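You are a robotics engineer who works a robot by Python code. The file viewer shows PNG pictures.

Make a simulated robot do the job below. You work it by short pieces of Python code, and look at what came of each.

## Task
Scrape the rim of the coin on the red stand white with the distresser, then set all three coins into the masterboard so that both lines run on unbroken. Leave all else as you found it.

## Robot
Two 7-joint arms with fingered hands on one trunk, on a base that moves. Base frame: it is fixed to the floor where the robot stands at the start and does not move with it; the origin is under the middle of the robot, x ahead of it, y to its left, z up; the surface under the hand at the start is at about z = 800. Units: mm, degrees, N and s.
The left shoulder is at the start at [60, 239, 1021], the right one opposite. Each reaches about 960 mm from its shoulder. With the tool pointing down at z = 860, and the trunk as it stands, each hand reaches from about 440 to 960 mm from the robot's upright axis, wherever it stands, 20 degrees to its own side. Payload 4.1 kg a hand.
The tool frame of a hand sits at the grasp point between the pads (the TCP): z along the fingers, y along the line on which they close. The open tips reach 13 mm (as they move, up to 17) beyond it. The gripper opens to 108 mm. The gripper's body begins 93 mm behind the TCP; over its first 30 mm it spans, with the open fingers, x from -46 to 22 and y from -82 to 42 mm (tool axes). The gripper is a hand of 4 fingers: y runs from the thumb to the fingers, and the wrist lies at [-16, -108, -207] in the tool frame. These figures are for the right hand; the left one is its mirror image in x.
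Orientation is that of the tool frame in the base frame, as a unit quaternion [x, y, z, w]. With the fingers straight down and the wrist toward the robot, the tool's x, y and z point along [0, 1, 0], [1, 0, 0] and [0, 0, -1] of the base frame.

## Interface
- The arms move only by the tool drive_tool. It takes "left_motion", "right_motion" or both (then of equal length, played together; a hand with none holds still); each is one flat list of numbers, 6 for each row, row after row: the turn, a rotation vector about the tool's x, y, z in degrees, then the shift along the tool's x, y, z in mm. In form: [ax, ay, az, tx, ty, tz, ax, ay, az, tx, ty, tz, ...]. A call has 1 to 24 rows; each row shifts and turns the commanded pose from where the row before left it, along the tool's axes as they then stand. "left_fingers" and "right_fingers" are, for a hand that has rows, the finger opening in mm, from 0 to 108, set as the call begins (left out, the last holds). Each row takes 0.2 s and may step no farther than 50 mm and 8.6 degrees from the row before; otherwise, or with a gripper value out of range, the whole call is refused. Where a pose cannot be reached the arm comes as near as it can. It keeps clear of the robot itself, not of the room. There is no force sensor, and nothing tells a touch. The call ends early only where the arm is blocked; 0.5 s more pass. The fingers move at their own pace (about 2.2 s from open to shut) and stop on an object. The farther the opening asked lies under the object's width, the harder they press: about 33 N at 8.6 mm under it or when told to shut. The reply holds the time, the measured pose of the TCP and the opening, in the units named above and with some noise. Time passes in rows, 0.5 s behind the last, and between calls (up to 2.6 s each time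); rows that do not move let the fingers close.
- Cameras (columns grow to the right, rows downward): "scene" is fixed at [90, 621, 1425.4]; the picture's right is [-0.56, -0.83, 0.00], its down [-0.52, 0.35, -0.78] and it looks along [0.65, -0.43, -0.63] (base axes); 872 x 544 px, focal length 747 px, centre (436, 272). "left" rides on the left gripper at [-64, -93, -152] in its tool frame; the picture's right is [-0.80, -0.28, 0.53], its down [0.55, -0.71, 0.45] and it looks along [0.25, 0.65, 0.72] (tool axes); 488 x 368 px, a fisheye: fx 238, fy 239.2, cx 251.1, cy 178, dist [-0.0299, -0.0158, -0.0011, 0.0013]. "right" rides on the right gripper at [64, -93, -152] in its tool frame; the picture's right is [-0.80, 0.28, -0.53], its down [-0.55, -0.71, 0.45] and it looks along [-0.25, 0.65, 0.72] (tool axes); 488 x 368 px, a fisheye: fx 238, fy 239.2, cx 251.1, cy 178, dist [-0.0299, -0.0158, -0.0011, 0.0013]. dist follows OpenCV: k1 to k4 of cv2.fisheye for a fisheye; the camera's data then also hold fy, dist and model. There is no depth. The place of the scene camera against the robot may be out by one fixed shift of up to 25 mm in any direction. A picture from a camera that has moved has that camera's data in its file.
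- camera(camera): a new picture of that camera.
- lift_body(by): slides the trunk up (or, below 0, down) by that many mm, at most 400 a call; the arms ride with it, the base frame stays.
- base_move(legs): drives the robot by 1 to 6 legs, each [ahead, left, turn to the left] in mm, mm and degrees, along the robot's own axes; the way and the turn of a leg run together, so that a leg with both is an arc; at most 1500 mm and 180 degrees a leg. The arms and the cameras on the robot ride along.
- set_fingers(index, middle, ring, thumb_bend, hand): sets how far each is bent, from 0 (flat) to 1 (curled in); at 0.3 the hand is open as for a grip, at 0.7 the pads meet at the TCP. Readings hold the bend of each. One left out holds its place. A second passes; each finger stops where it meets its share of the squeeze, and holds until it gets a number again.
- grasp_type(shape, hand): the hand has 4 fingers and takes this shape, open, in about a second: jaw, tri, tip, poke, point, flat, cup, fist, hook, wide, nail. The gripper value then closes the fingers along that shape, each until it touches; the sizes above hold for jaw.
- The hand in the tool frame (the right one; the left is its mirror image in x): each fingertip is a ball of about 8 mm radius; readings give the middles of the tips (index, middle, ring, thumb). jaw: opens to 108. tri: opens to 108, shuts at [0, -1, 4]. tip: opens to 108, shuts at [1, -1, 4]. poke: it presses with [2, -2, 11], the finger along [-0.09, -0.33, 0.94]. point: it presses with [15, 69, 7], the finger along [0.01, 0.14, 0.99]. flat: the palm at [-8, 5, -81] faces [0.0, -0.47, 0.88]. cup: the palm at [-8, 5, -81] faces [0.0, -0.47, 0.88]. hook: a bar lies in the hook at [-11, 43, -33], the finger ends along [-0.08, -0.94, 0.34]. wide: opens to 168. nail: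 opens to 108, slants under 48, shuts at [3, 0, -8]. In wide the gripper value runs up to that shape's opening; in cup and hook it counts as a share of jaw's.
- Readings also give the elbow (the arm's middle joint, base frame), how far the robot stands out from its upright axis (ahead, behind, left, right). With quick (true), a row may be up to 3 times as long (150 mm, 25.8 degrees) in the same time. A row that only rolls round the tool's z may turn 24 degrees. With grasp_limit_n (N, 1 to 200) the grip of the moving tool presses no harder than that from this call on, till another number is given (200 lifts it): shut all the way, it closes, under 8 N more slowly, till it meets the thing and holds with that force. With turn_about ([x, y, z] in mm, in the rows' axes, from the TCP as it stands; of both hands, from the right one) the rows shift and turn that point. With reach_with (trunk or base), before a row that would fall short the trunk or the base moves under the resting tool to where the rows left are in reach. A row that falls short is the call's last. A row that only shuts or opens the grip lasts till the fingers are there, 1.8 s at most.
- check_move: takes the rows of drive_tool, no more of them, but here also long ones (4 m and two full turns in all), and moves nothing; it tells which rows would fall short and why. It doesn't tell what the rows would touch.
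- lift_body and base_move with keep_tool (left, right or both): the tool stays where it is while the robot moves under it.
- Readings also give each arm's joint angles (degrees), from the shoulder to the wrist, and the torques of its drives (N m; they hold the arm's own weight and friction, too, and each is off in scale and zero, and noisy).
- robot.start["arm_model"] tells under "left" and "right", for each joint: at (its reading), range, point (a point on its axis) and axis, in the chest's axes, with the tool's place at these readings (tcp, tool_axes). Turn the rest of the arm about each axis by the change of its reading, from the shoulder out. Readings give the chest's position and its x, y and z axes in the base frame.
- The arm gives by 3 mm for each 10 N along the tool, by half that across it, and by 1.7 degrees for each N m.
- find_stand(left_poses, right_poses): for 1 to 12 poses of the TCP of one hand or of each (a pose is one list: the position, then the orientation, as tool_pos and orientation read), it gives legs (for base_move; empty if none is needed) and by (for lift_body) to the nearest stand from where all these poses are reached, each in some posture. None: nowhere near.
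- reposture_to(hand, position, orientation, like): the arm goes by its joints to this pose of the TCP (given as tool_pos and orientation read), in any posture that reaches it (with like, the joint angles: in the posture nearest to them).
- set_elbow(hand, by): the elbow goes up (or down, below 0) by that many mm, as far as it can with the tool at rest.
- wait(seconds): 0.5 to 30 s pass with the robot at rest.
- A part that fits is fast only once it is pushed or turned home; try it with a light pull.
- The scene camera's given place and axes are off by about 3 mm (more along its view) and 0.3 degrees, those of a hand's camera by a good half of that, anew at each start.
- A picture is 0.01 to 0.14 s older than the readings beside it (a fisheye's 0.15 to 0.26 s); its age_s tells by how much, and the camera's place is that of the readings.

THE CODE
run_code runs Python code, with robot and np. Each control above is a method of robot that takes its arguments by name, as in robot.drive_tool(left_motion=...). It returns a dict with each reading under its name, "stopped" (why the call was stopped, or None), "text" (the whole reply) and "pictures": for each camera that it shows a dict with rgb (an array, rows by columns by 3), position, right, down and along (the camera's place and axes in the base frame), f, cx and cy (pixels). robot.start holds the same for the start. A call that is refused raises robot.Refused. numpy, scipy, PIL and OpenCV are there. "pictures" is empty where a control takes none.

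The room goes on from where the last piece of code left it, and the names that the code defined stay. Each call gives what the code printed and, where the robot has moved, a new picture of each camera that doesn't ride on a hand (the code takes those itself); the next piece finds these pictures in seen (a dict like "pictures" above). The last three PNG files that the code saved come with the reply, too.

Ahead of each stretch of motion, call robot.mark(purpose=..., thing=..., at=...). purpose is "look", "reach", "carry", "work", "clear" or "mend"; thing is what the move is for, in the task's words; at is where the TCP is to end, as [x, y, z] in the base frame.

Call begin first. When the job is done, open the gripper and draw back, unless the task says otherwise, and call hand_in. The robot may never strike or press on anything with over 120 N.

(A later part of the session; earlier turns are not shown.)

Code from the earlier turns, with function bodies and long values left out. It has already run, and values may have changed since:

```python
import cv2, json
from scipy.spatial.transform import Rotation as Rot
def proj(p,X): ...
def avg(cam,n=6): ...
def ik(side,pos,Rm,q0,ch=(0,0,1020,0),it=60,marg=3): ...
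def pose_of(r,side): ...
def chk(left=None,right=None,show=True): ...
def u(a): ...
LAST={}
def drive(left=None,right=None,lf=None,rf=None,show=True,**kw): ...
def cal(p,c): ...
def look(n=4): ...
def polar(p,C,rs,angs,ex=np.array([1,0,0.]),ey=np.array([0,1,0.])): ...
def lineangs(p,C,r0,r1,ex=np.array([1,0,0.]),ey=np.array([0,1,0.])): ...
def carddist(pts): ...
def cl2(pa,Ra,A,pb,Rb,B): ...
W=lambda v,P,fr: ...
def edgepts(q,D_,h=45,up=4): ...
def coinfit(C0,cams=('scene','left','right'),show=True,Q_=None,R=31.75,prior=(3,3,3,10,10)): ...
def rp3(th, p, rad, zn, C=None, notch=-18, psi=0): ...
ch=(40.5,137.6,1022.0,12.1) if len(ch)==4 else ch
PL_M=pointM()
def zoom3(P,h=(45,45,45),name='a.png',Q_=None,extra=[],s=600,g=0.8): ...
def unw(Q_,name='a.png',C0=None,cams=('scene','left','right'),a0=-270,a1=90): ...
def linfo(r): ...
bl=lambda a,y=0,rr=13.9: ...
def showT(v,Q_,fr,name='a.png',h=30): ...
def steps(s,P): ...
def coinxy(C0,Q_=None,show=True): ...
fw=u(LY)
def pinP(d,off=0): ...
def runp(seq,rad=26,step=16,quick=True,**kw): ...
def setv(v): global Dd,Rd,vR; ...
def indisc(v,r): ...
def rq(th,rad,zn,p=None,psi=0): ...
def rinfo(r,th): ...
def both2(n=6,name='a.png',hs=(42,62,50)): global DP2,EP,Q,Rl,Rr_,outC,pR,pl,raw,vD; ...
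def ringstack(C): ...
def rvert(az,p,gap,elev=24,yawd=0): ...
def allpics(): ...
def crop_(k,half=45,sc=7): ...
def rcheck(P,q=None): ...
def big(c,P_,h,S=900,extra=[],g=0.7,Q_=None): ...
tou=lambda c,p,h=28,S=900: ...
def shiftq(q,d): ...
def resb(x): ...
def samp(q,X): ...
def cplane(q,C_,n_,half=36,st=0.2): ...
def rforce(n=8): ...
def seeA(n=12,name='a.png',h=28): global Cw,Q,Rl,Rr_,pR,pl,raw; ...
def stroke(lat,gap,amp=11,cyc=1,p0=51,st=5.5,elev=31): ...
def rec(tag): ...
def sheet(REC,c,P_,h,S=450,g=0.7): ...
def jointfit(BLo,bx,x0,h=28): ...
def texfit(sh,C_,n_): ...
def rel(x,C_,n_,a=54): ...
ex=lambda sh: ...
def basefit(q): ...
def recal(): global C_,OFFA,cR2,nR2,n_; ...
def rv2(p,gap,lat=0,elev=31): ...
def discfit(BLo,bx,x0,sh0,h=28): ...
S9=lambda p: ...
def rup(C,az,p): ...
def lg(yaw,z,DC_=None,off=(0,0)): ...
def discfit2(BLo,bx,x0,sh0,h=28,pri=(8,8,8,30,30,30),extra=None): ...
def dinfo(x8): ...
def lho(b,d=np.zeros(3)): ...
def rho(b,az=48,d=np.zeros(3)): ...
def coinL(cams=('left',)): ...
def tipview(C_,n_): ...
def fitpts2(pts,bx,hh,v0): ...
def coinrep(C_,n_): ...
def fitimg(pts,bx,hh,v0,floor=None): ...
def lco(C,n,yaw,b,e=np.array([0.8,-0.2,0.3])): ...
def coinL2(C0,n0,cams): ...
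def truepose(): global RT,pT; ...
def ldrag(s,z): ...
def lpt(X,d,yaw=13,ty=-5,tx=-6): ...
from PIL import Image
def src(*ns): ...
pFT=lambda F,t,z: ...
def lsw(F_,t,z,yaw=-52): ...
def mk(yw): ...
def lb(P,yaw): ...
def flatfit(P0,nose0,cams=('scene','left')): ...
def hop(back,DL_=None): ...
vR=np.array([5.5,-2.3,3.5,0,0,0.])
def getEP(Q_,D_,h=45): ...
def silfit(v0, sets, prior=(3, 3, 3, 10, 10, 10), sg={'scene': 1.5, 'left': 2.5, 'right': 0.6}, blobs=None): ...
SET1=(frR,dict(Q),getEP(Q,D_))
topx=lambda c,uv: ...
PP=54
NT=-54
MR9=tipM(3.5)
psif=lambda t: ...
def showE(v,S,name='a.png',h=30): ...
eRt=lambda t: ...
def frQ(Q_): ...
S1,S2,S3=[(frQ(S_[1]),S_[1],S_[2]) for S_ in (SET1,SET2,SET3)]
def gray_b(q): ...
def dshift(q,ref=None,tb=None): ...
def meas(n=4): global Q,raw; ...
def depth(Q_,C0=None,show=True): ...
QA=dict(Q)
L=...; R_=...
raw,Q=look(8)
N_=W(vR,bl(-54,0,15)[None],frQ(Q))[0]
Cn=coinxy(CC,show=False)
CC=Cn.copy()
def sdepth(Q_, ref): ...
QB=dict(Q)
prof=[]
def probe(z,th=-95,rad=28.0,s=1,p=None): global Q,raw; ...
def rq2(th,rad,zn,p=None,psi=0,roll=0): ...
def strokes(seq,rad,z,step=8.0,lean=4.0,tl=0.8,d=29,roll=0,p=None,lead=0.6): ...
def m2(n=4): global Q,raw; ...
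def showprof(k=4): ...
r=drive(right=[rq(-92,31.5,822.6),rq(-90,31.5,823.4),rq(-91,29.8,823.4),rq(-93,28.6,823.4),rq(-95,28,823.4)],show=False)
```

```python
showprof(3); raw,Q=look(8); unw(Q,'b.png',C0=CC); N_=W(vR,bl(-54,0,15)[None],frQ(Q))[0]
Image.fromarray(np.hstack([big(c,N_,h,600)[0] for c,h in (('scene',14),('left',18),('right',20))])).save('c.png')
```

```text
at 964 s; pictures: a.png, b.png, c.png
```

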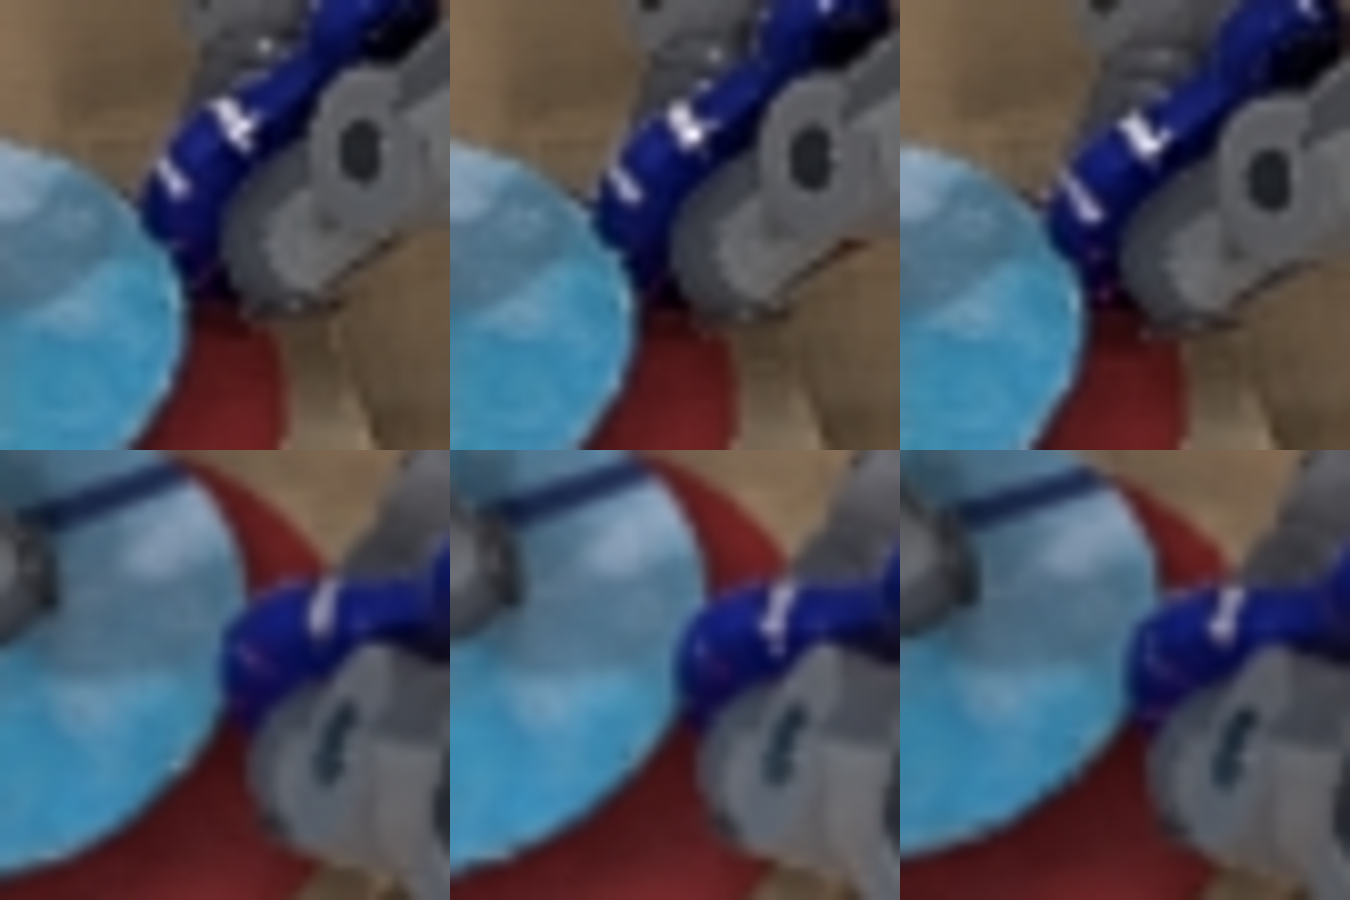

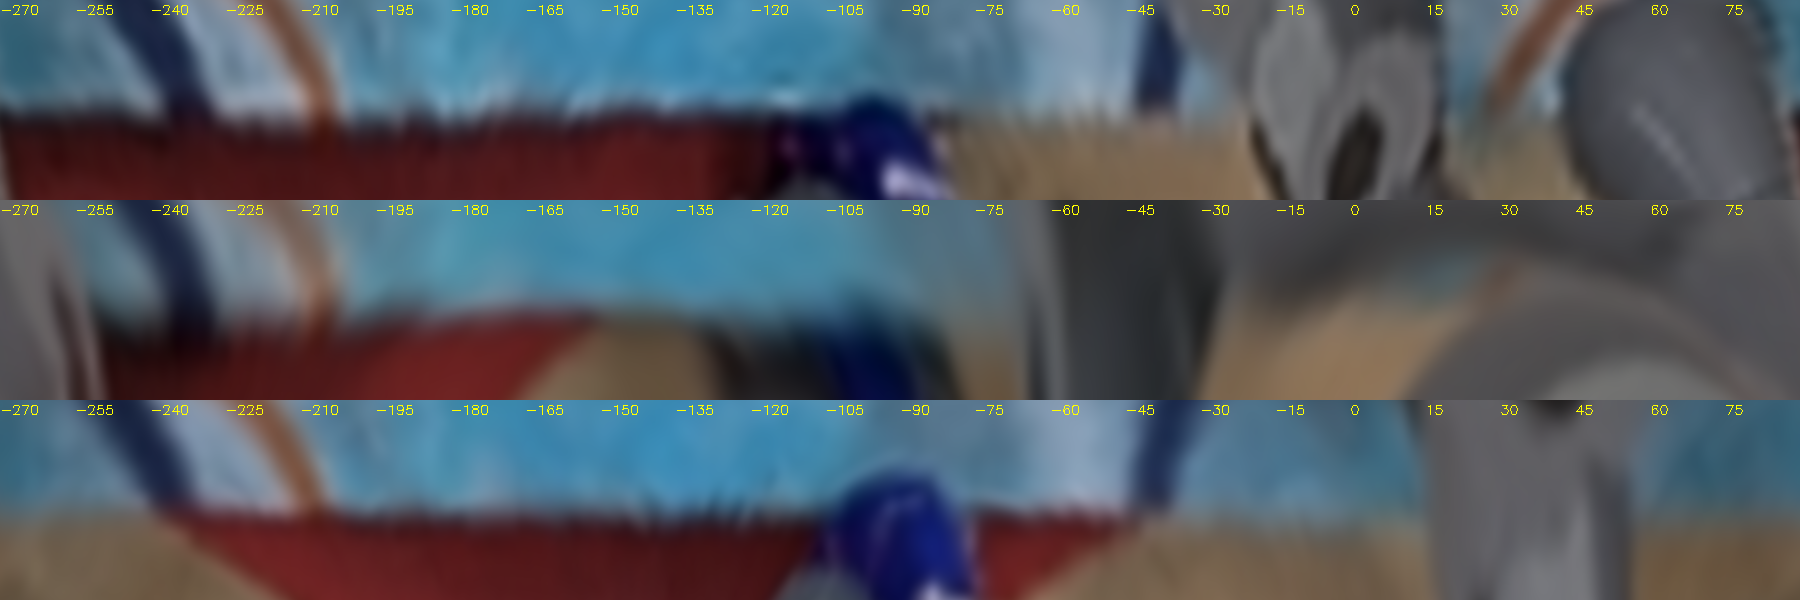

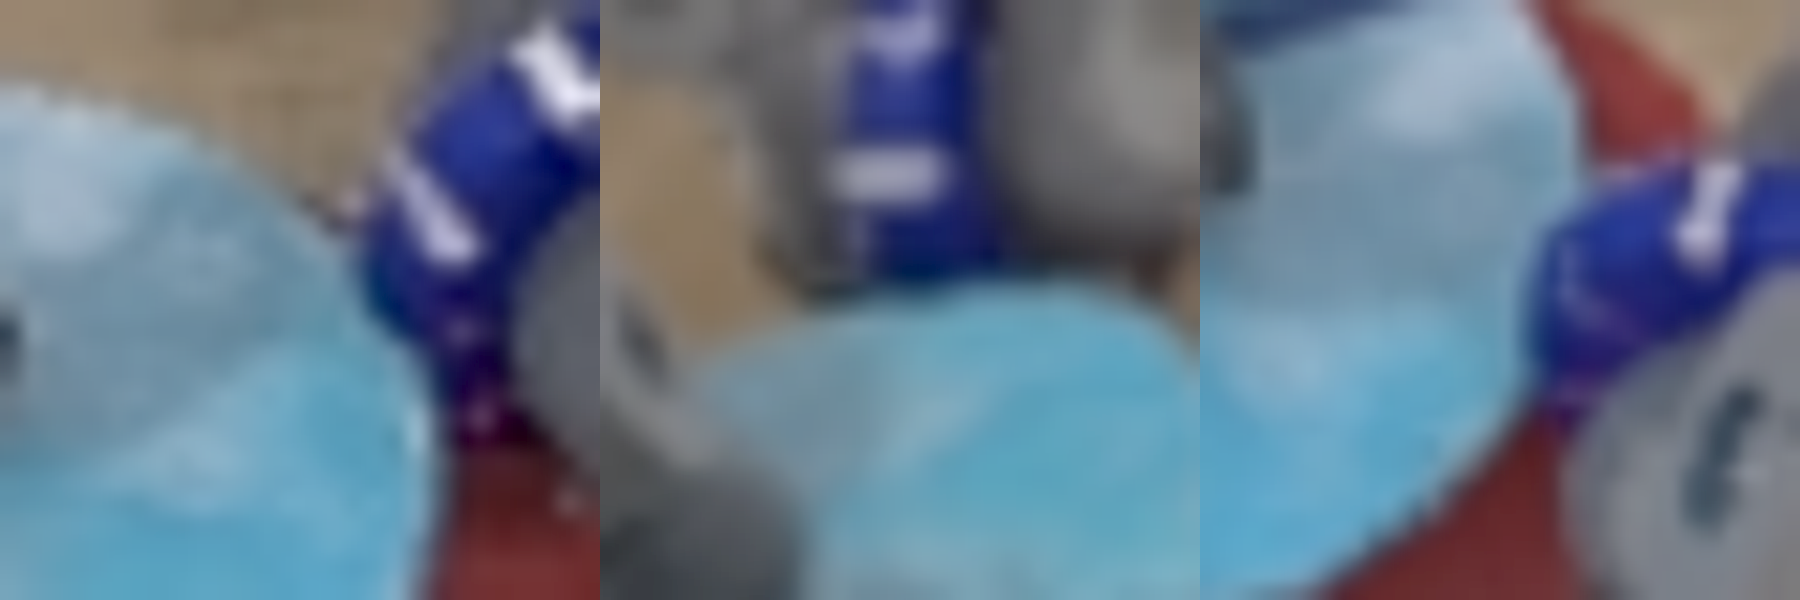

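```python
CC=np.r_[coinxy(CC,show=False)[:2],822.5]; print(CC)
def strokesq(seq,rad,z,step=16.0,**kw):
    L=[];R_=[]
    for t0,t1 in zip(seq[:-1],seq[1:]):
        l,r_=strokes([t0,t1],rad,z,step=step,**kw); L+=l+[l[-1]]; R_+=r_+[r_[-1]]
    return L,R_
L,R_=strokesq([-95,-122,-70,-122,-70,-122,-70,-122,-70,-95],26.6,823.3,step=18,roll=2,lean=5)
print(len(L),steps('right',R_))
r=drive(L,R_,quick=True,show=False); m2(6); linfo(r); rinfo(r,-95)
showprof(2); unw(Q,'b.png',C0=CC,cams=('scene','right'))
```

```text
[653.7 406.2 822.5]
34 (np.float64(16.9), np.float64(13.8))
th -94 depth 2.37 (disc moved rad 2.06 tan -0.72, match 0.76) notch-rim z -0.5 coin [653.6 405.5 825.4] {'navy': [-36.9, 124.9], 'orange': [151.8]}
    scene disc [-1.   2.5] coin [-1.1  0.2] -> deeper by -0.14 mm [-0.2, -0.71, -0.09]
   ball [658.5 401.1 827.8] F [ -2.9  -4.2 -33.7] bend 0.28 tcp [638.9 465.3 807.6]
th -95 err rad -0.8 tan 0.3 z -0.4 notch r 25.8 th -96 z 822.9 wrist [-0.2, -0.71, -0.09] tips [[1.8, 6.6, 2.8], [0.9, -10.2, 3.1]]
at 972 s; pictures: scene, a.png, b.png
```

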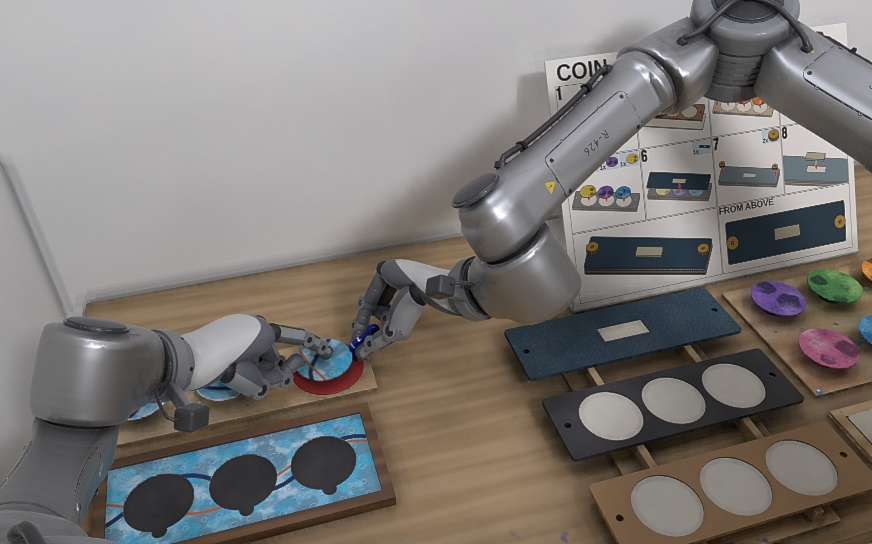

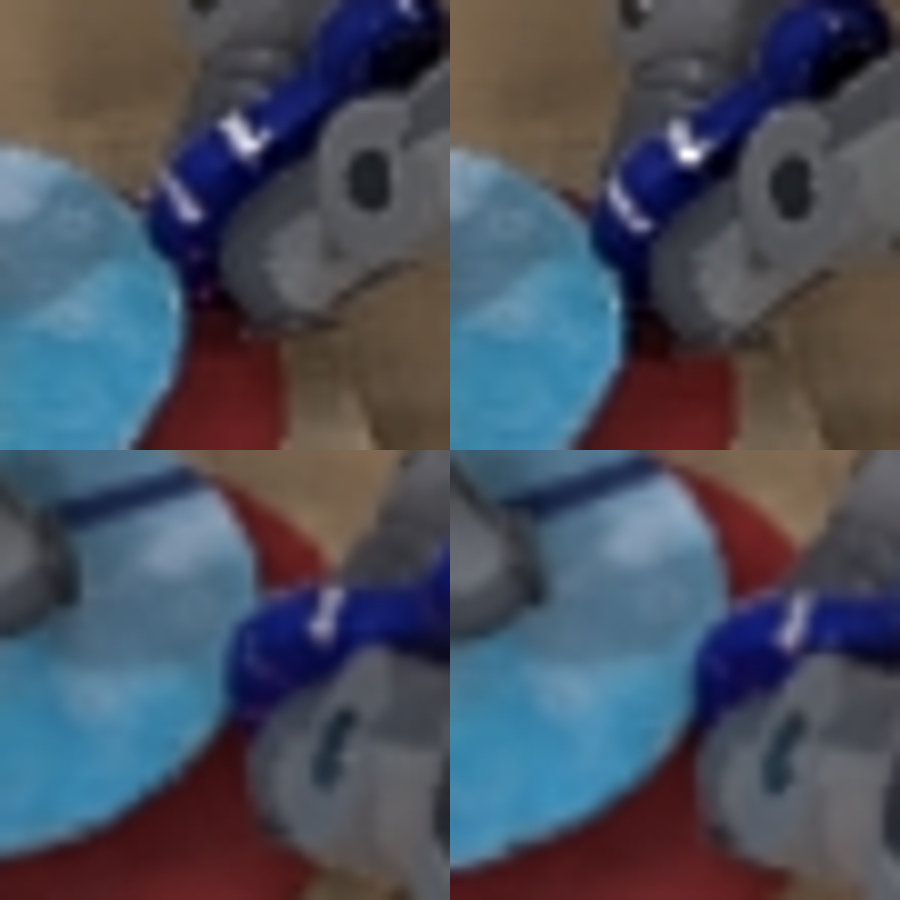

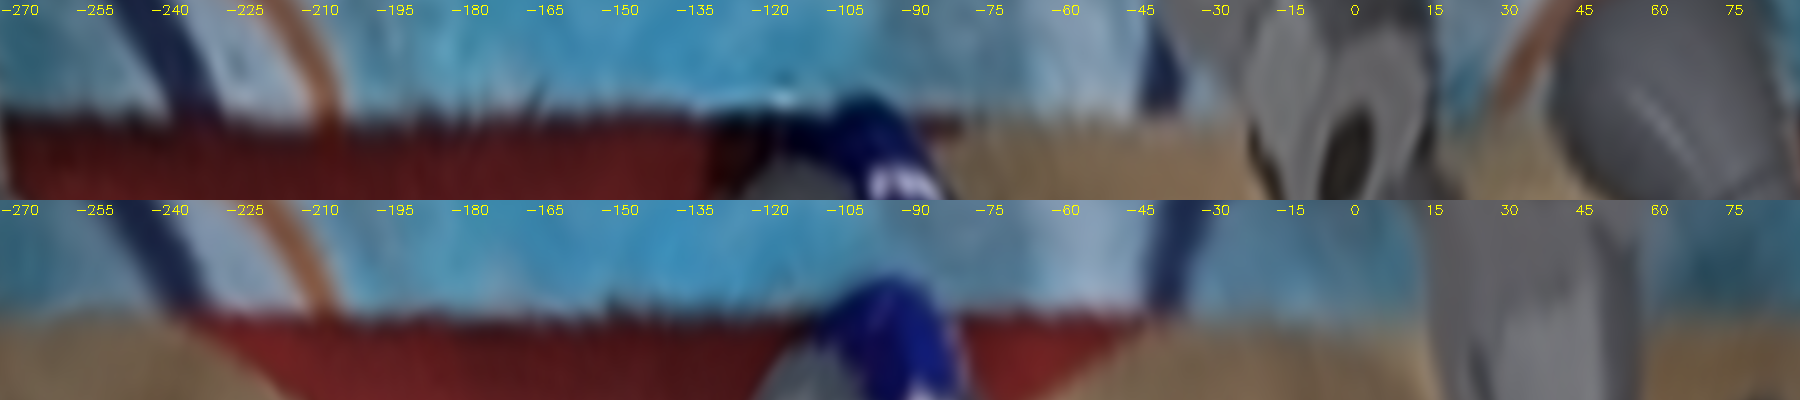

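```python
raw,Q=look(16)
cr=lambda q,bx,S_=880:np.array(Image.fromarray(q['rgb']).crop(bx).resize((S_,int(S_*(bx[3]-bx[1])/(bx[2]-bx[0]))),Image.NEAREST))
S0=robot.start['pictures']['scene']
Image.fromarray(np.vstack([np.hstack([cr(S0,(290,330,370,390)),cr(Q['scene'],(290,330,370,390))]),np.hstack([cr(SET1[1]['scene'],(186,350,266,410)),cr(SET1[1]['scene'],(98,367,178,427))])])).save('a.png')
Image.fromarray(np.hstack([Q['left']['rgb'],Q['right']['rgb']])).resize((1854,699),Image.BICUBIC).save('b.png')
print(robot.start.keys()); print(robot.start['text'][:1500])
```

```text
dict_keys(['stopped', 'text', 'time', 'left_tool_pos', 'left_orientation', 'left_gripper_width', 'left_shape', 'left_bend', 'left_fingertips', 'left_joint angles', 'left_joint torques', 'left_elbow', 'right_tool_pos', 'right_orientation', 'right_gripper_width', 'right_shape', 'right_bend', 'right_fingertips', 'right_joint angles', 'right_joint torques', 'right_elbow', 'trunk travel left (down, up)', 'robot x, y, heading', 'stands out', 'chest position', 'chest axes', 'pictures', 'arm_model'])
time: 0.0
left_tool_pos: [383.7, 554.1, 945.8]
left_orientation: [0.707, 0.707, 0.0, -0.001]
left_gripper_width: 107.5
left_shape: jaw
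left_bend: [0.3, 0.3, 0.3, 0.3]
left_fingertips: [[-9.5, 61.0, 4.4], [10.3, 61.6, 3.5], [28.7, 61.6, 0.4], [7.0, -60.5, 2.1]]
left_joint angles: [-26.4, 74.9, 58.2, 131.9, 86.7, -88.4, 23.6]
left_joint torques: [4.5, 17.19, 10.19, -0.61, -1.05, 0.56, 0.08]
left_elbow: [-5.9, 610.9, 958.5]
right_tool_pos: [551.7, 105.2, 938.7]
right_orientation: [0.707, 0.707, -0.001, 0.0]
right_gripper_width: 107.6
right_shape: jaw
right_bend: [0.3, 0.3, 0.3, 0.3]
right_fingertips: [[9.0, 60.2, 4.6], [-9.7, 61.7, 3.7], [-28.2, 62.3, -0.2], [-6.5, -61.1, 1.4]]
right_joint angles: [99.0, 26.7, -62.9, 95.2, -115.1, 98.4, -95.3]
right_joint torques: [29.59, 5.6, 7.06, -0.46, -0.17, -0.22, -0.05]
right_elbow: [465.6, -244.6, 1125.0]
trunk travel left (down, up): [-525.0, 415.0]
robot x, y, heading: [-0.2, 3.4, 0.2]
stands out: [634.0, 289.0, 682.0, 318.0]
chest position: [2.8, 2.2, 1018.7]
chest axes: [[1.0, 0.0, -0.0029], [0.0, 1.0, -0.0024], [0.0029, 0.0024, 1.0]]
at 972 s; pictures: a.png, b.png
```

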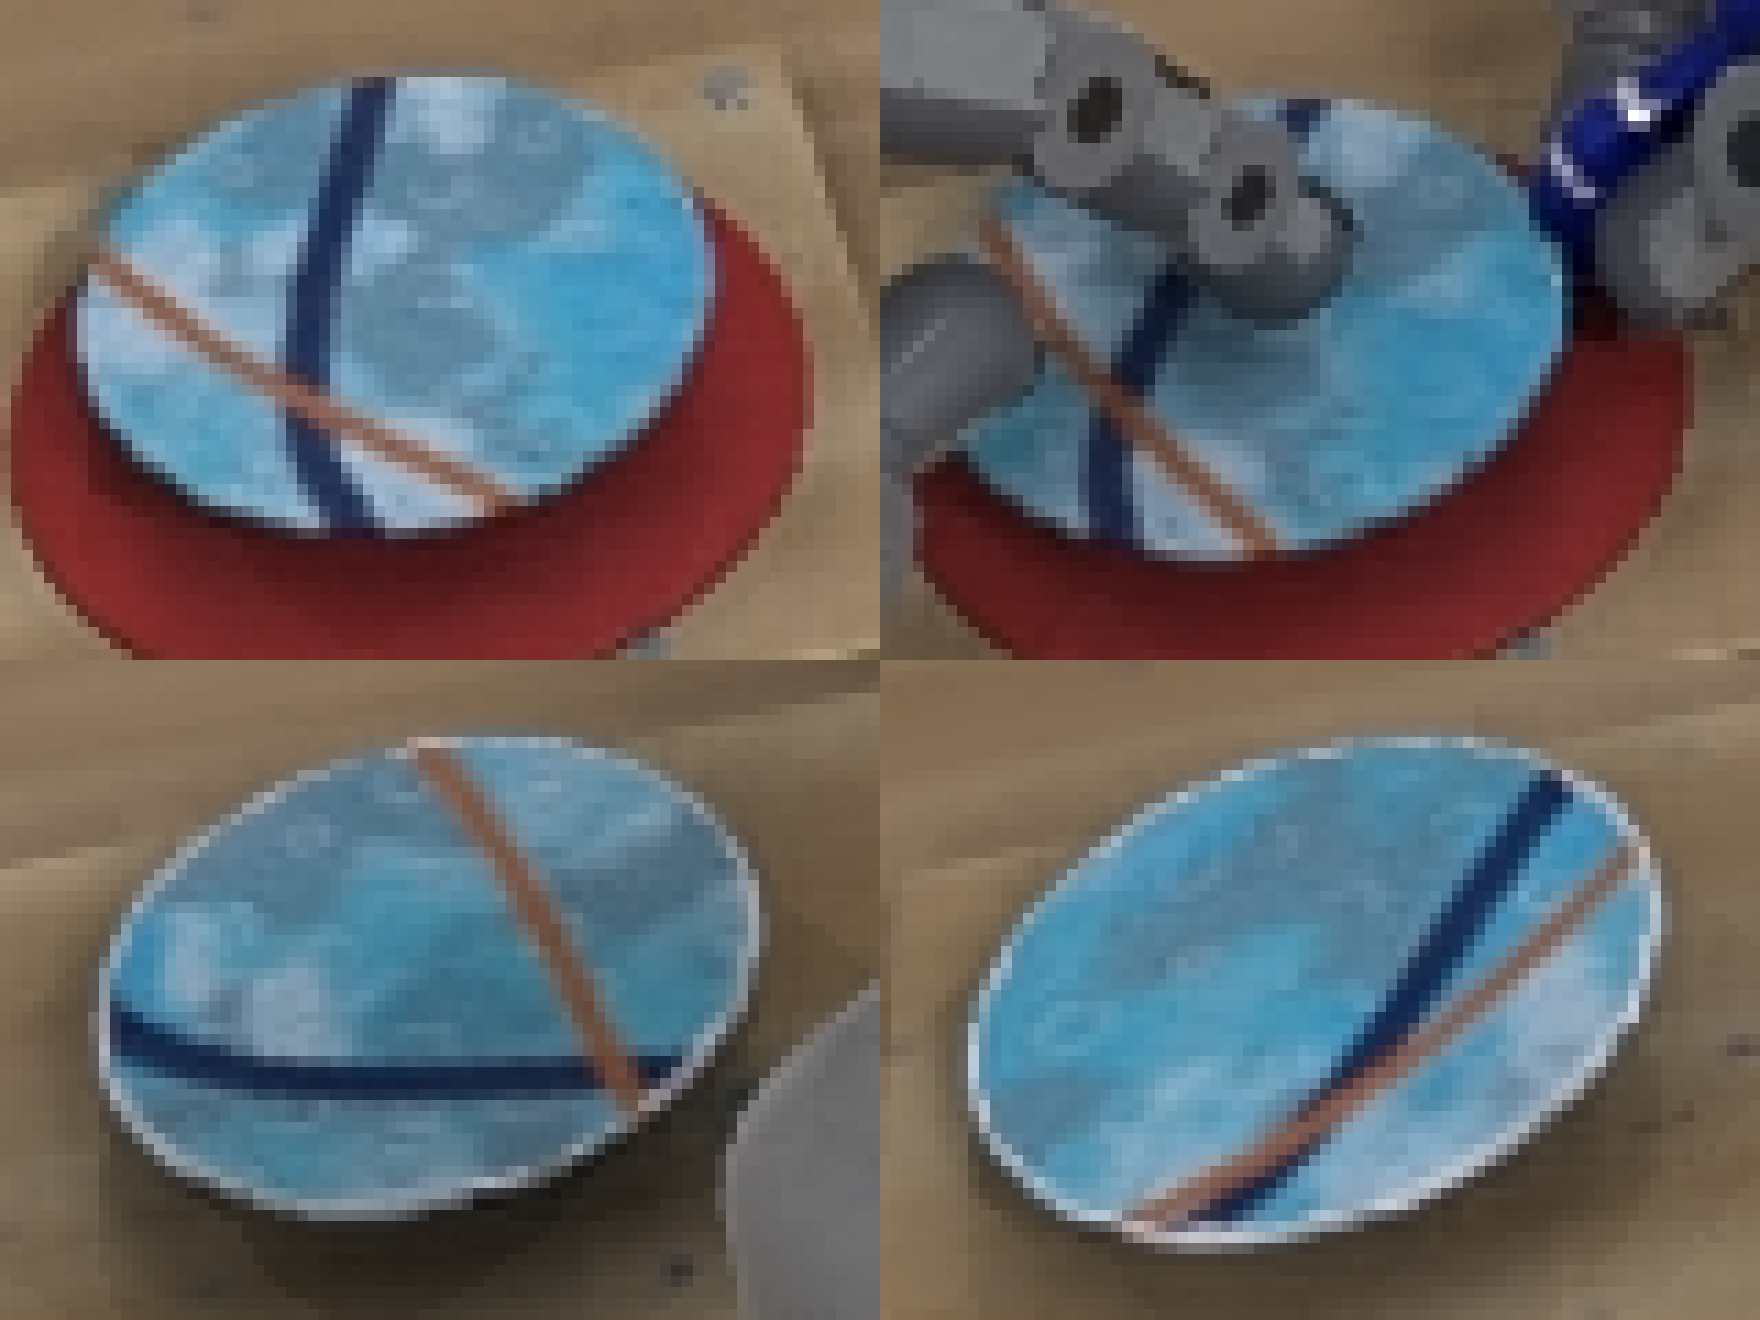

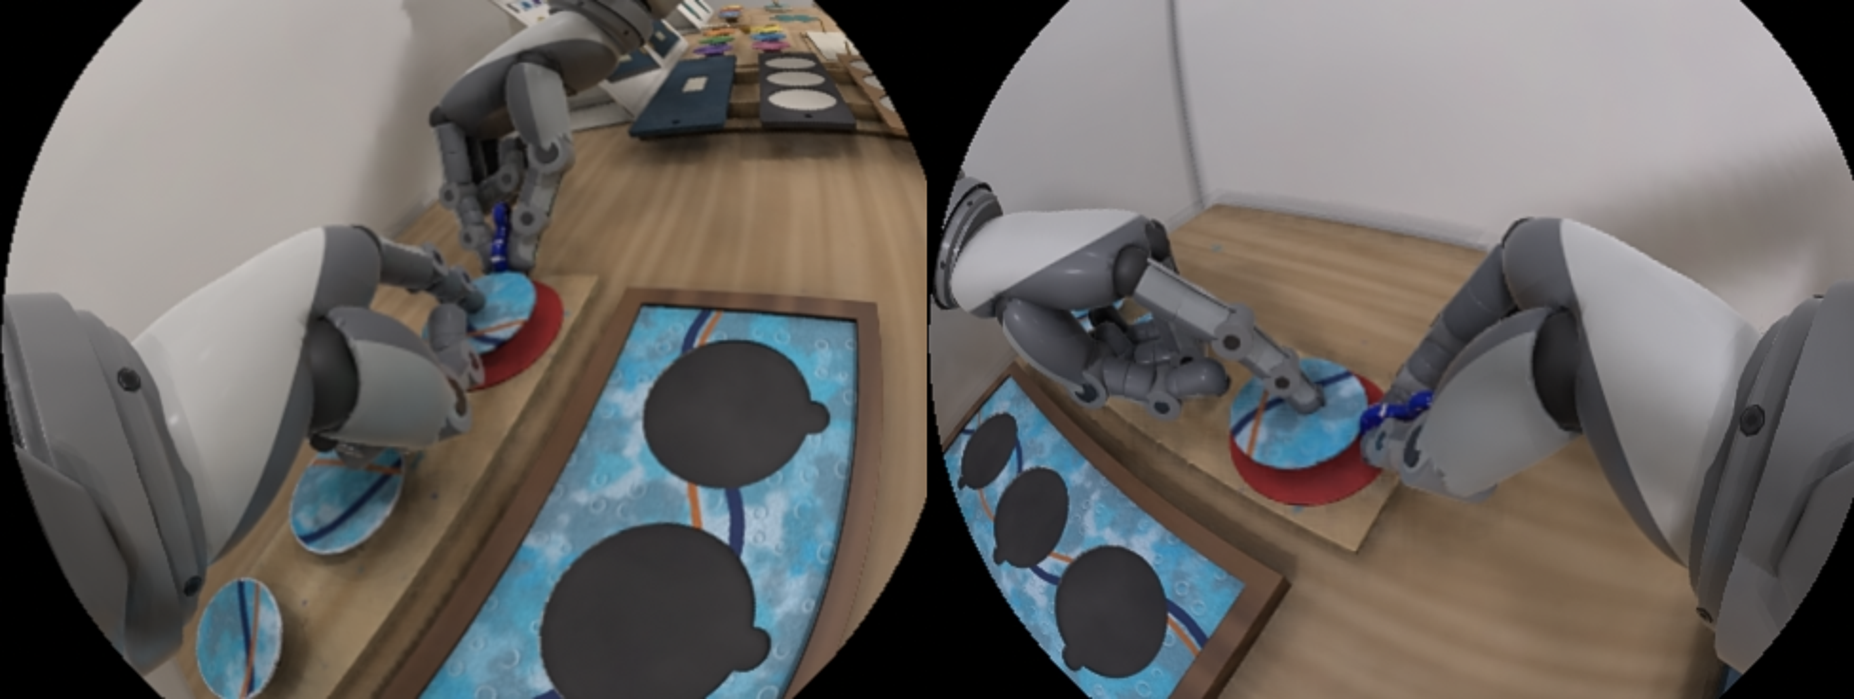

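```python
CMc=np.array([688,507.3,823.5])
a,bx=big('left',CMc,42,900,g=0.8); b,_=big('right',CC+[0,0,1],46,900,g=0.8)
Image.fromarray(np.hstack([a,b])).save('a.png')
v=coinfit(CMc,('left',),show=True,prior=(3,3,0.01,0.01,0.01))
angs=np.arange(20,260,240/1800); rs=np.arange(26,38,0.04); im=polar(Q['left'],v[:3],rs,angs,np.array([1.,0,0]),np.array([0,1.,0]))
im=np.clip(im*1.4,0,255).astype(np.uint8).transpose(1,0,2).copy()
for a_ in range(30,260,15): cv2.putText(im,str(a_),(int((a_-20)/240*1800),14),0,0.45,(255,255,0),1)
Image.fromarray(im).save('b.png'); print(Q['left']['position'])
```

```text
coin top centre [688.  507.8 823.5] tilt [-0. -0.] n [72] med 0.29
[543.6 563.8 942.2]
at 972 s; pictures: a.png, b.png
```

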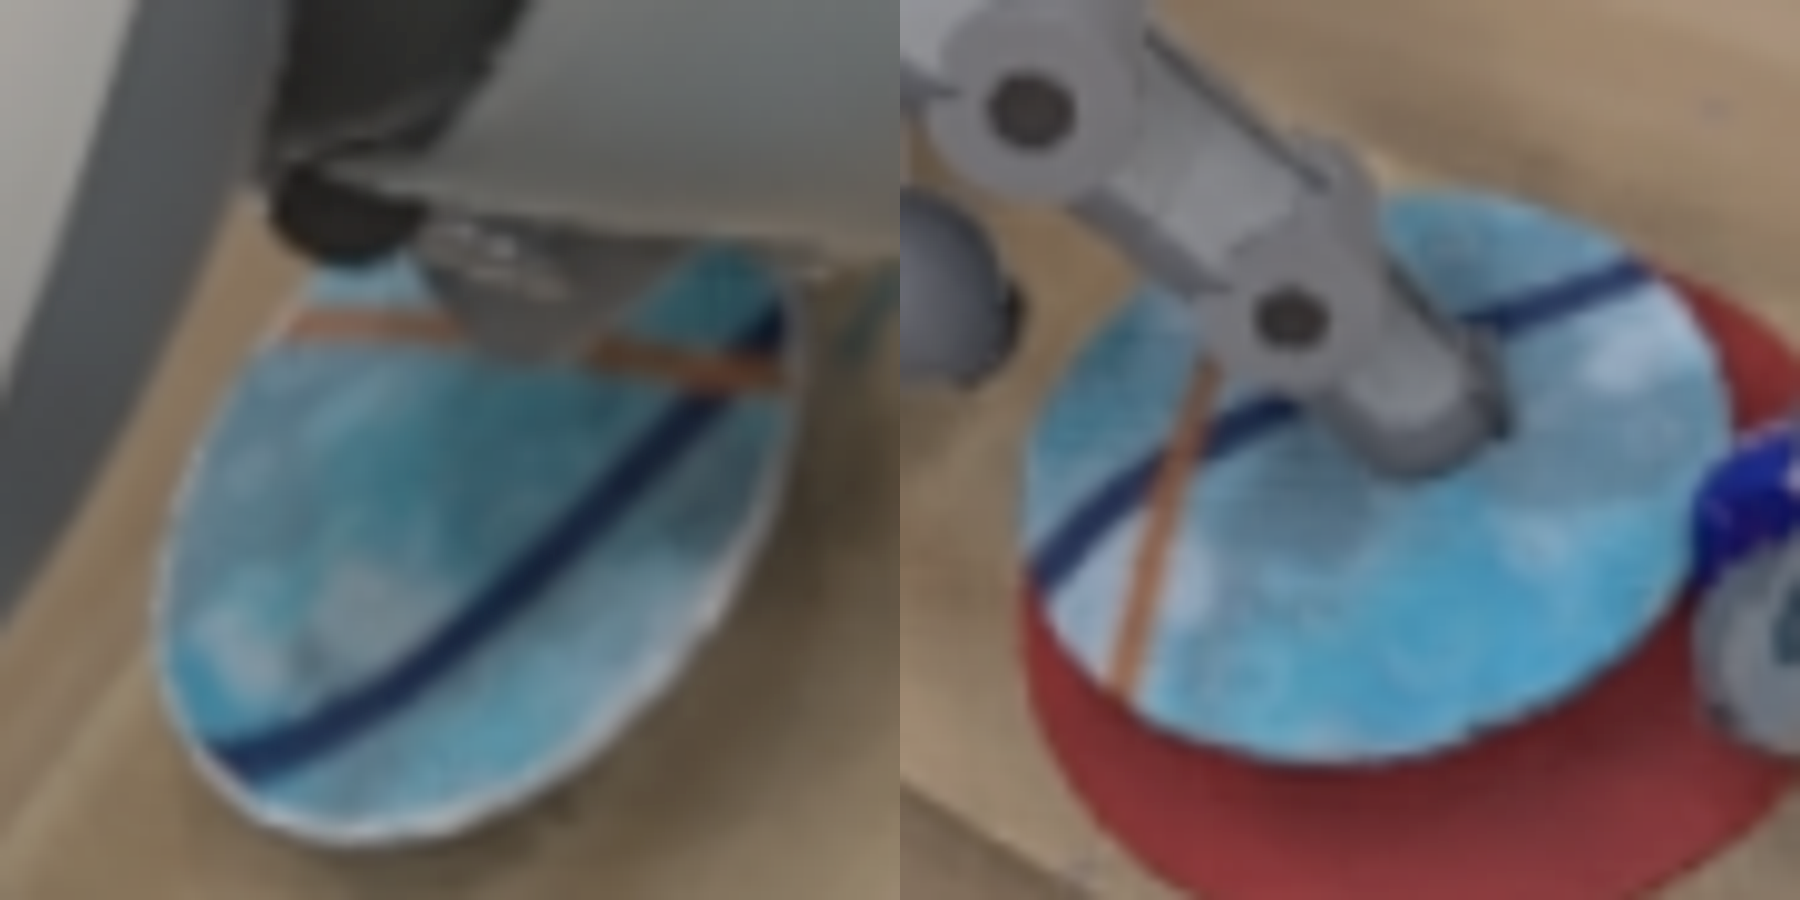

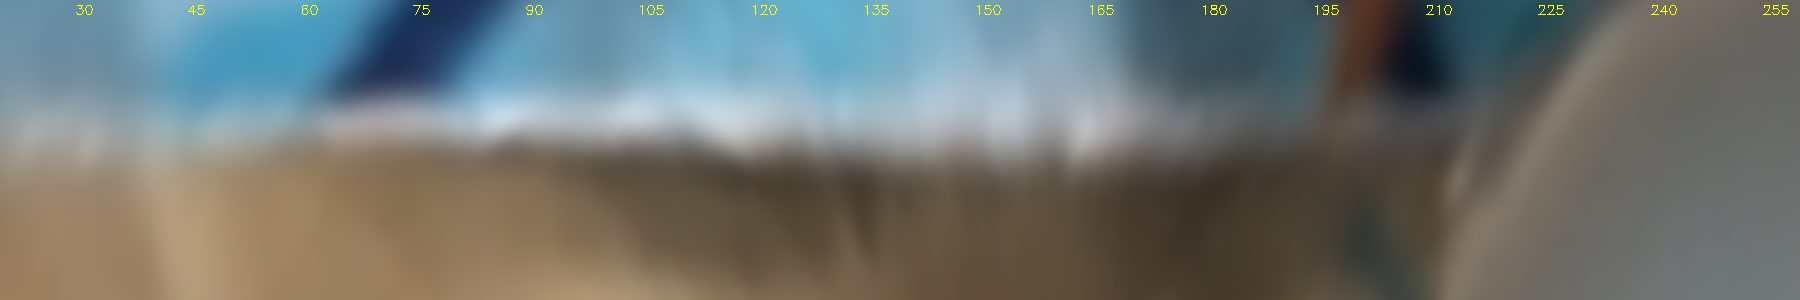

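```python
def overlap(Q_,C0=None,show=False):
    q=Q_['right']; C0=CC if C0 is None else C0
    c=coinfit([C0[0],C0[1],823.5],('right',),prior=(5,5,1.5,0.01,0.01),show=False,Q_=Q_); c=coinfit(c[:3],('right',),prior=(5,5,1.5,0.01,0.01),show=False,Q_=Q_)[:3]
    D=W(vR,np.zeros((1,3)),frQ(Q_))[0]; th=np.degrees(np.arctan2(*(D-c)[[1,0]]))
    angs=th+np.arange(-12,12.1,1.0); rs=np.arange(25,34,0.05); im=polar(q,c,rs,angs); g=im[...,1]
    out=[]
    for row in g:
        hi=row[:20].mean(); lo=row.min(); i=np.argmax(row<(hi+lo)/2); out.append(rs[i])
    out=np.convolve(out,np.ones(3)/3,'valid'); return round(31.75-out.min(),2),round(th),c.round(1)
for z,d,q_ in prof: print(z,round(d,2),overlap(q_))
print('QA',overlap(QA),'QB',overlap(QB),'now',overlap(Q))
box=(205,195,285,265)
ims=[np.array(Image.fromarray(q_['right']['rgb']).crop(box).resize((600,525),Image.BICUBIC)) for q_ in (S3[1],prof[-2][2],Q)]
Image.fromarray((255*(np.hstack(ims)/255.)**0.7).astype(np.uint8)).save('b.png')
frR=frQ(Q); showT(vR,Q,frR,'a.png')
```

```text
825.6 0.86 (np.float64(1.02), -93, array([652.8, 404.9, 824. ]))
824.4 0.59 (np.float64(1.0), -93, array([652.1, 406.2, 824.8]))
823.5 1.59 (np.float64(2.28), -94, array([654.8, 406. , 824.3]))
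822.0 -0.45 (np.float64(0.37), -93, array([654.4, 405.1, 825.4]))
0 1.56 (np.float64(2.22), -93, array([652.8, 405. , 823.7]))
0 1.82 (np.float64(2.1), -94, array([652.5, 405.2, 823.4]))
0 2.29 (np.float64(2.45), -94, array([652.8, 405.7, 824.9]))
0 2.37 (np.float64(2.15), -94, array([653.6, 405.5, 825.4]))
QA (np.float64(2.0), -94, array([653.3, 402.1, 825.4])) QB (np.float64(1.52), -92, array([653.2, 406.1, 824.3])) now (np.float64(2.13), -94, array([653.5, 405.4, 825.5]))
at 972 s; pictures: b.png, a.png
```

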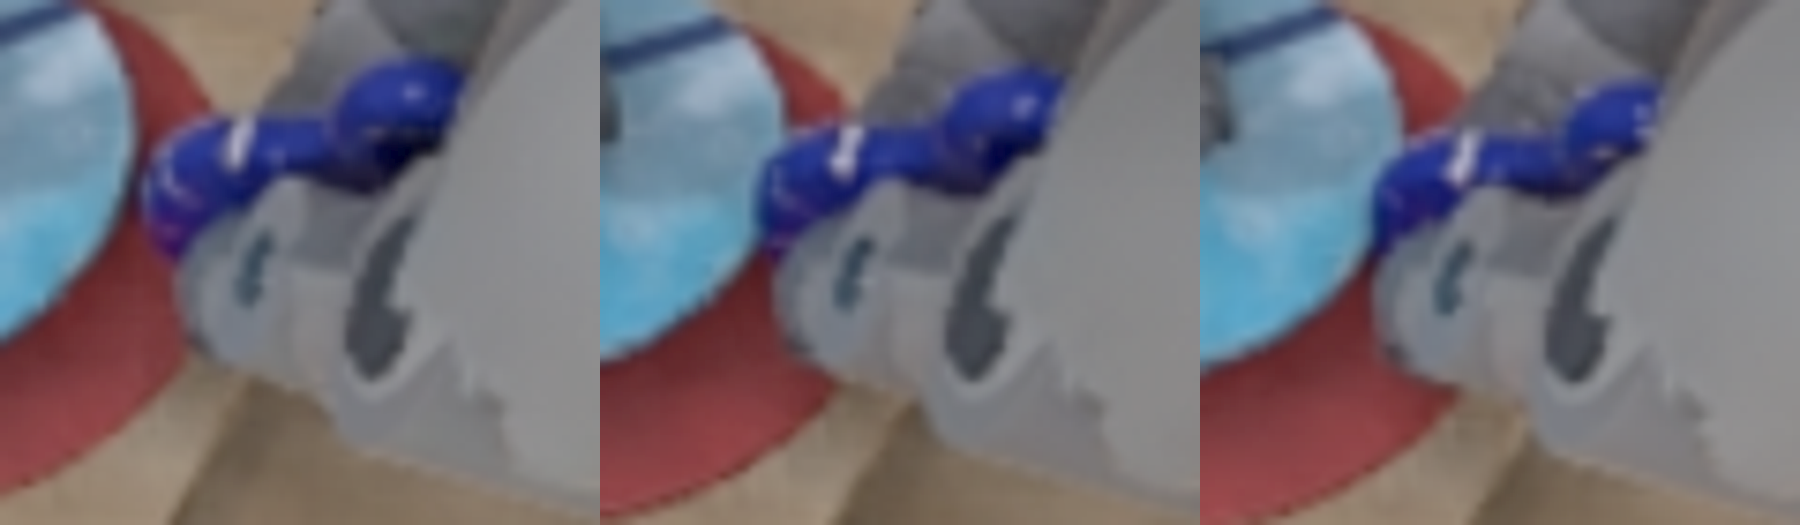

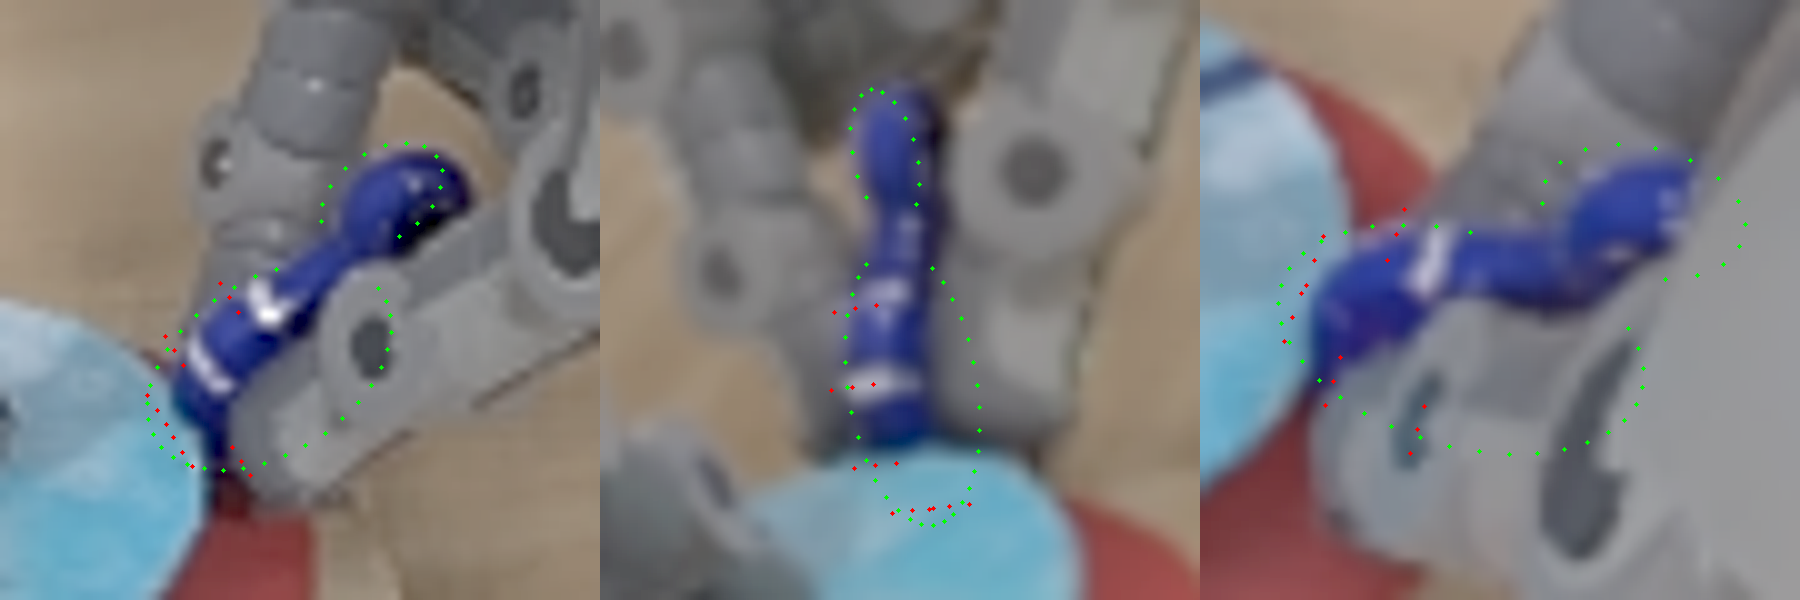

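```python
Pc=W(vR,np.array([[-8,0,0.]]),frR)[0]
org={c:proj(Q[c],Pc)[0].astype(int)-30 for c in Q}; scale={c:10 for c in Q}
obs={'scene':[(bl(-126,0,13.2),(266,301)),(bl(-90,0,13.2),(209,365))],
     'left':[(bl(-126,0,13.2),(282,293)),(bl(-90,0,13.2),(279,383))],
     'right':[(bl(-126,-2.6,13.2),(242,232)),(bl(-126,2.6,13.2),(228,284))]}
D_=W(vR,np.zeros((1,3)),frR)[0]; EP=getEP(Q,D_)
# outline against the coin as well
def getEP2(Q_,D_,h=45):
    EP={}
    for c in Q_:
        e_,col=edgepts(Q_[c],D_,h=h)
        if len(e_): EP[c]=e_[((col[:,0]-col[:,2])>18)&(col[:,1]>0.62*col[:,0])|((col[:,2]-col[:,0])>30)&(col[:,1]>100)]
    return EP
S4=(frR,dict(Q),getEP2(Q,D_)); BL4={(0,c):[(P_,topx(c,uv)) for P_,uv in obs[c]] for c in obs}
v=silfit(vR+[-1.3,2,0.7,0,0,0],[S4],blobs=BL4,prior=(1.5,1.5,1.5,5,5,4)); print(indisc(v,r)); showE(v,S4); vN4=v.copy()
Rw=frR[1]@Rot.from_rotvec(np.radians(v[3:6])).as_matrix(); print('axis',np.degrees(np.arcsin([Rw[:,2]@u(-95),Rw[2,2]])),'notch dir',np.degrees(np.arcsin((Rw@bl(-54,0,1))[2])))
print(W(v,bl(-54,0,15)[None],frR)[0]-W(vR,bl(-54,0,15)[None],frR)[0],W(v,bl(-54,0,15)[None],frR)[0])
```

```text
[ 2.5  1.4  1.2 -1.2 -2.9  2.4  0.5  0.4 -0.   0. ] sd [1.1 1.4 1.3 3.6 1.7 1.5] rms 1.49 [((0, 'scene'), 19), ((0, 'left'), 5)]
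[[-0.2 -3.  -7.9]
 [ 1.  -2.5  8.9]]
axis [-1.4 -4.5] notch dir -2.22549137853448
[-0.8 -2.7 -1.4] [650.6 376.  822.6]
at 972 s; pictures: a.png
```

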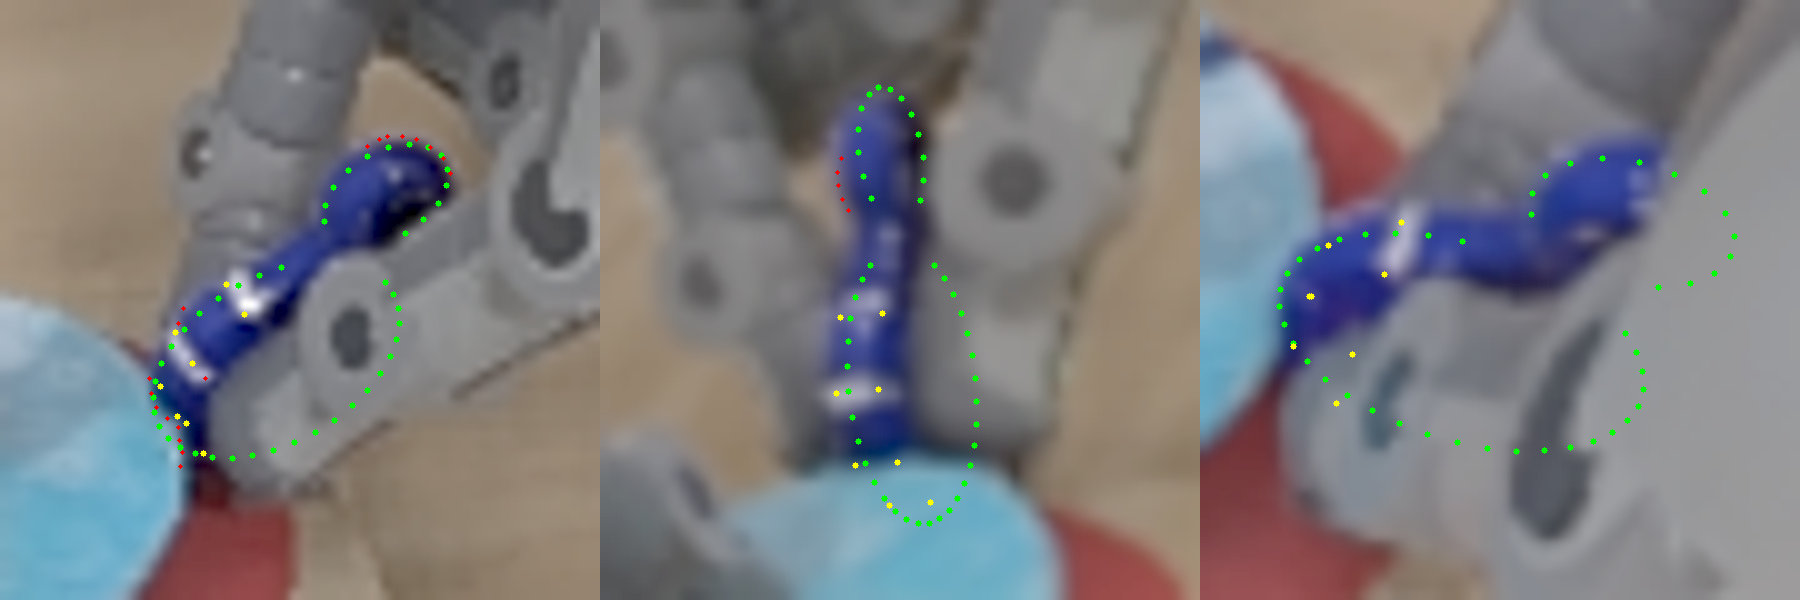

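```python
setv([2.2,0.8,0.9,-1.3,-4.5,0.5])
def scoin(Q_,C0=None):
    C0=CC if C0 is None else C0
    v=coinfit([C0[0]-1,C0[1],823.5],('scene',),prior=(5,5,0.01,0.01,0.01),show=False,Q_=Q_); v=coinfit(v[:3],('scene',),prior=(5,5,0.01,0.01,0.01),show=False,Q_=Q_)
    return np.array([v[0]+1.0,v[1],822.5])
CC=scoin(Q); print(CC)
LOG=[]
def m3(n=4,upd=True):
    global raw,Q,CC
    raw={c:avg(c,n) for c in ('right','scene')}; Q={c:cal(raw[c],c) for c in raw}
    ov=overlap(Q); Cs=scoin(Q); r=LAST['r']; a=np.array(r['right_joint angles'])
    print('overlap',ov,'scene coin',Cs[:2].round(1),lineangs(Q['right'],ov[2],27,30),'wrist',r['right_joint torques'][4:],'tips',[r['right_fingertips'][i] for i in (0,3)],'card',carddist(ik('right',*pose_of(r,'right'),a,ch)[2]),'q',a.round())
    LOG.append((ov,dict(Q)))
    if upd and np.linalg.norm(Cs-CC)<3: CC=Cs
    return ov[0]
def showlog(k=4,name='a.png'):
    ims=[]
    for ov,q_ in LOG[-k:]:
        N_=W(vR,bl(-54,0,15)[None],frQ(q_))[0]; ims.append(np.vstack([big('scene',N_,22,450,Q_=q_)[0],big('right',N_,27,450,Q_=q_)[0]]))
    Image.fromarray(np.hstack(ims)).save(name)
psif=lambda t:np.interp(t,[-182,-160,-78,-50],[8,2,1,-2])
ZC=823.3; t0=-95
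for t1 in (-125,-153,-178):
    L,R_=strokes([t0,t1],27.6,ZC,step=7.6,lean=4); 
    c_=cl2(*pinP(11,3*u(t1)),PL_M,*R_[-1],MR9); print(t1,steps('right',R_),c_,chk(right=R_,show=False)['text'][:40])
    r=drive(L,R_,show=False); ov=m3(); t0=t1
    if ov<1.6: break
showlog(3)
```

```text
[655.1 406.4 822.5]
-125 (np.float64(7.4), np.float64(6.2)) (np.float64(16.8), 'index', 'thumb') every row is in reach
right fingertips a
overlap (np.float64(1.95), -122, array([654.5, 407.8, 823.9])) scene coin [655.2 406.6] {'navy': [-38.3, 38.3, 123.1], 'orange': [150.3]} wrist [-0.79, -0.86, 0.03] tips [[1.8, 6.6, 2.8], [0.9, -10.2, 3.1]] card 167 q [ 101.   21.  -88.   95. -130.   91.  -21.]
-153 (np.float64(6.9), np.float64(5.9)) (np.float64(16.5), 'index', 'thumb') every row is in reach
right fingertips a
overlap (np.float64(1.98), -153, array([654.9, 406.9, 824.2])) scene coin [655.3 407. ] {'navy': [-39.2, 7.5, 65.8, 91.0, 123.8], 'orange': [32.8, 150.5]} wrist [-1.11, -0.27, 0.1] tips [[1.4, 8.2, 4.1], [0.8, -9.5, 3.3]] card 223 q [ 105.    6.  -91.   74. -115.  105.   -6.]
-178 (np.float64(6.2), np.float64(5.0)) (np.float64(3.5), 'cam', 'wrist') every row is in reach
right fingertips a
overlap (np.float64(1.77), -176, array([655.6, 406.9, 824.7])) scene coin [655.9 406.8] {'navy': [-34.3, 15.9, 67.9, 104.9, 123.3], 'orange': [33.8, 149.9]} wrist [-1.6, -0.6, 0.22] tips [[0.3, 8.4, 4.4], [1.3, -8.9, 1.6]] card 269 q [ 106.   -6.  -93.   49. -107.  112.   -3.]
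at 976 s; pictures: scene, a.png
```

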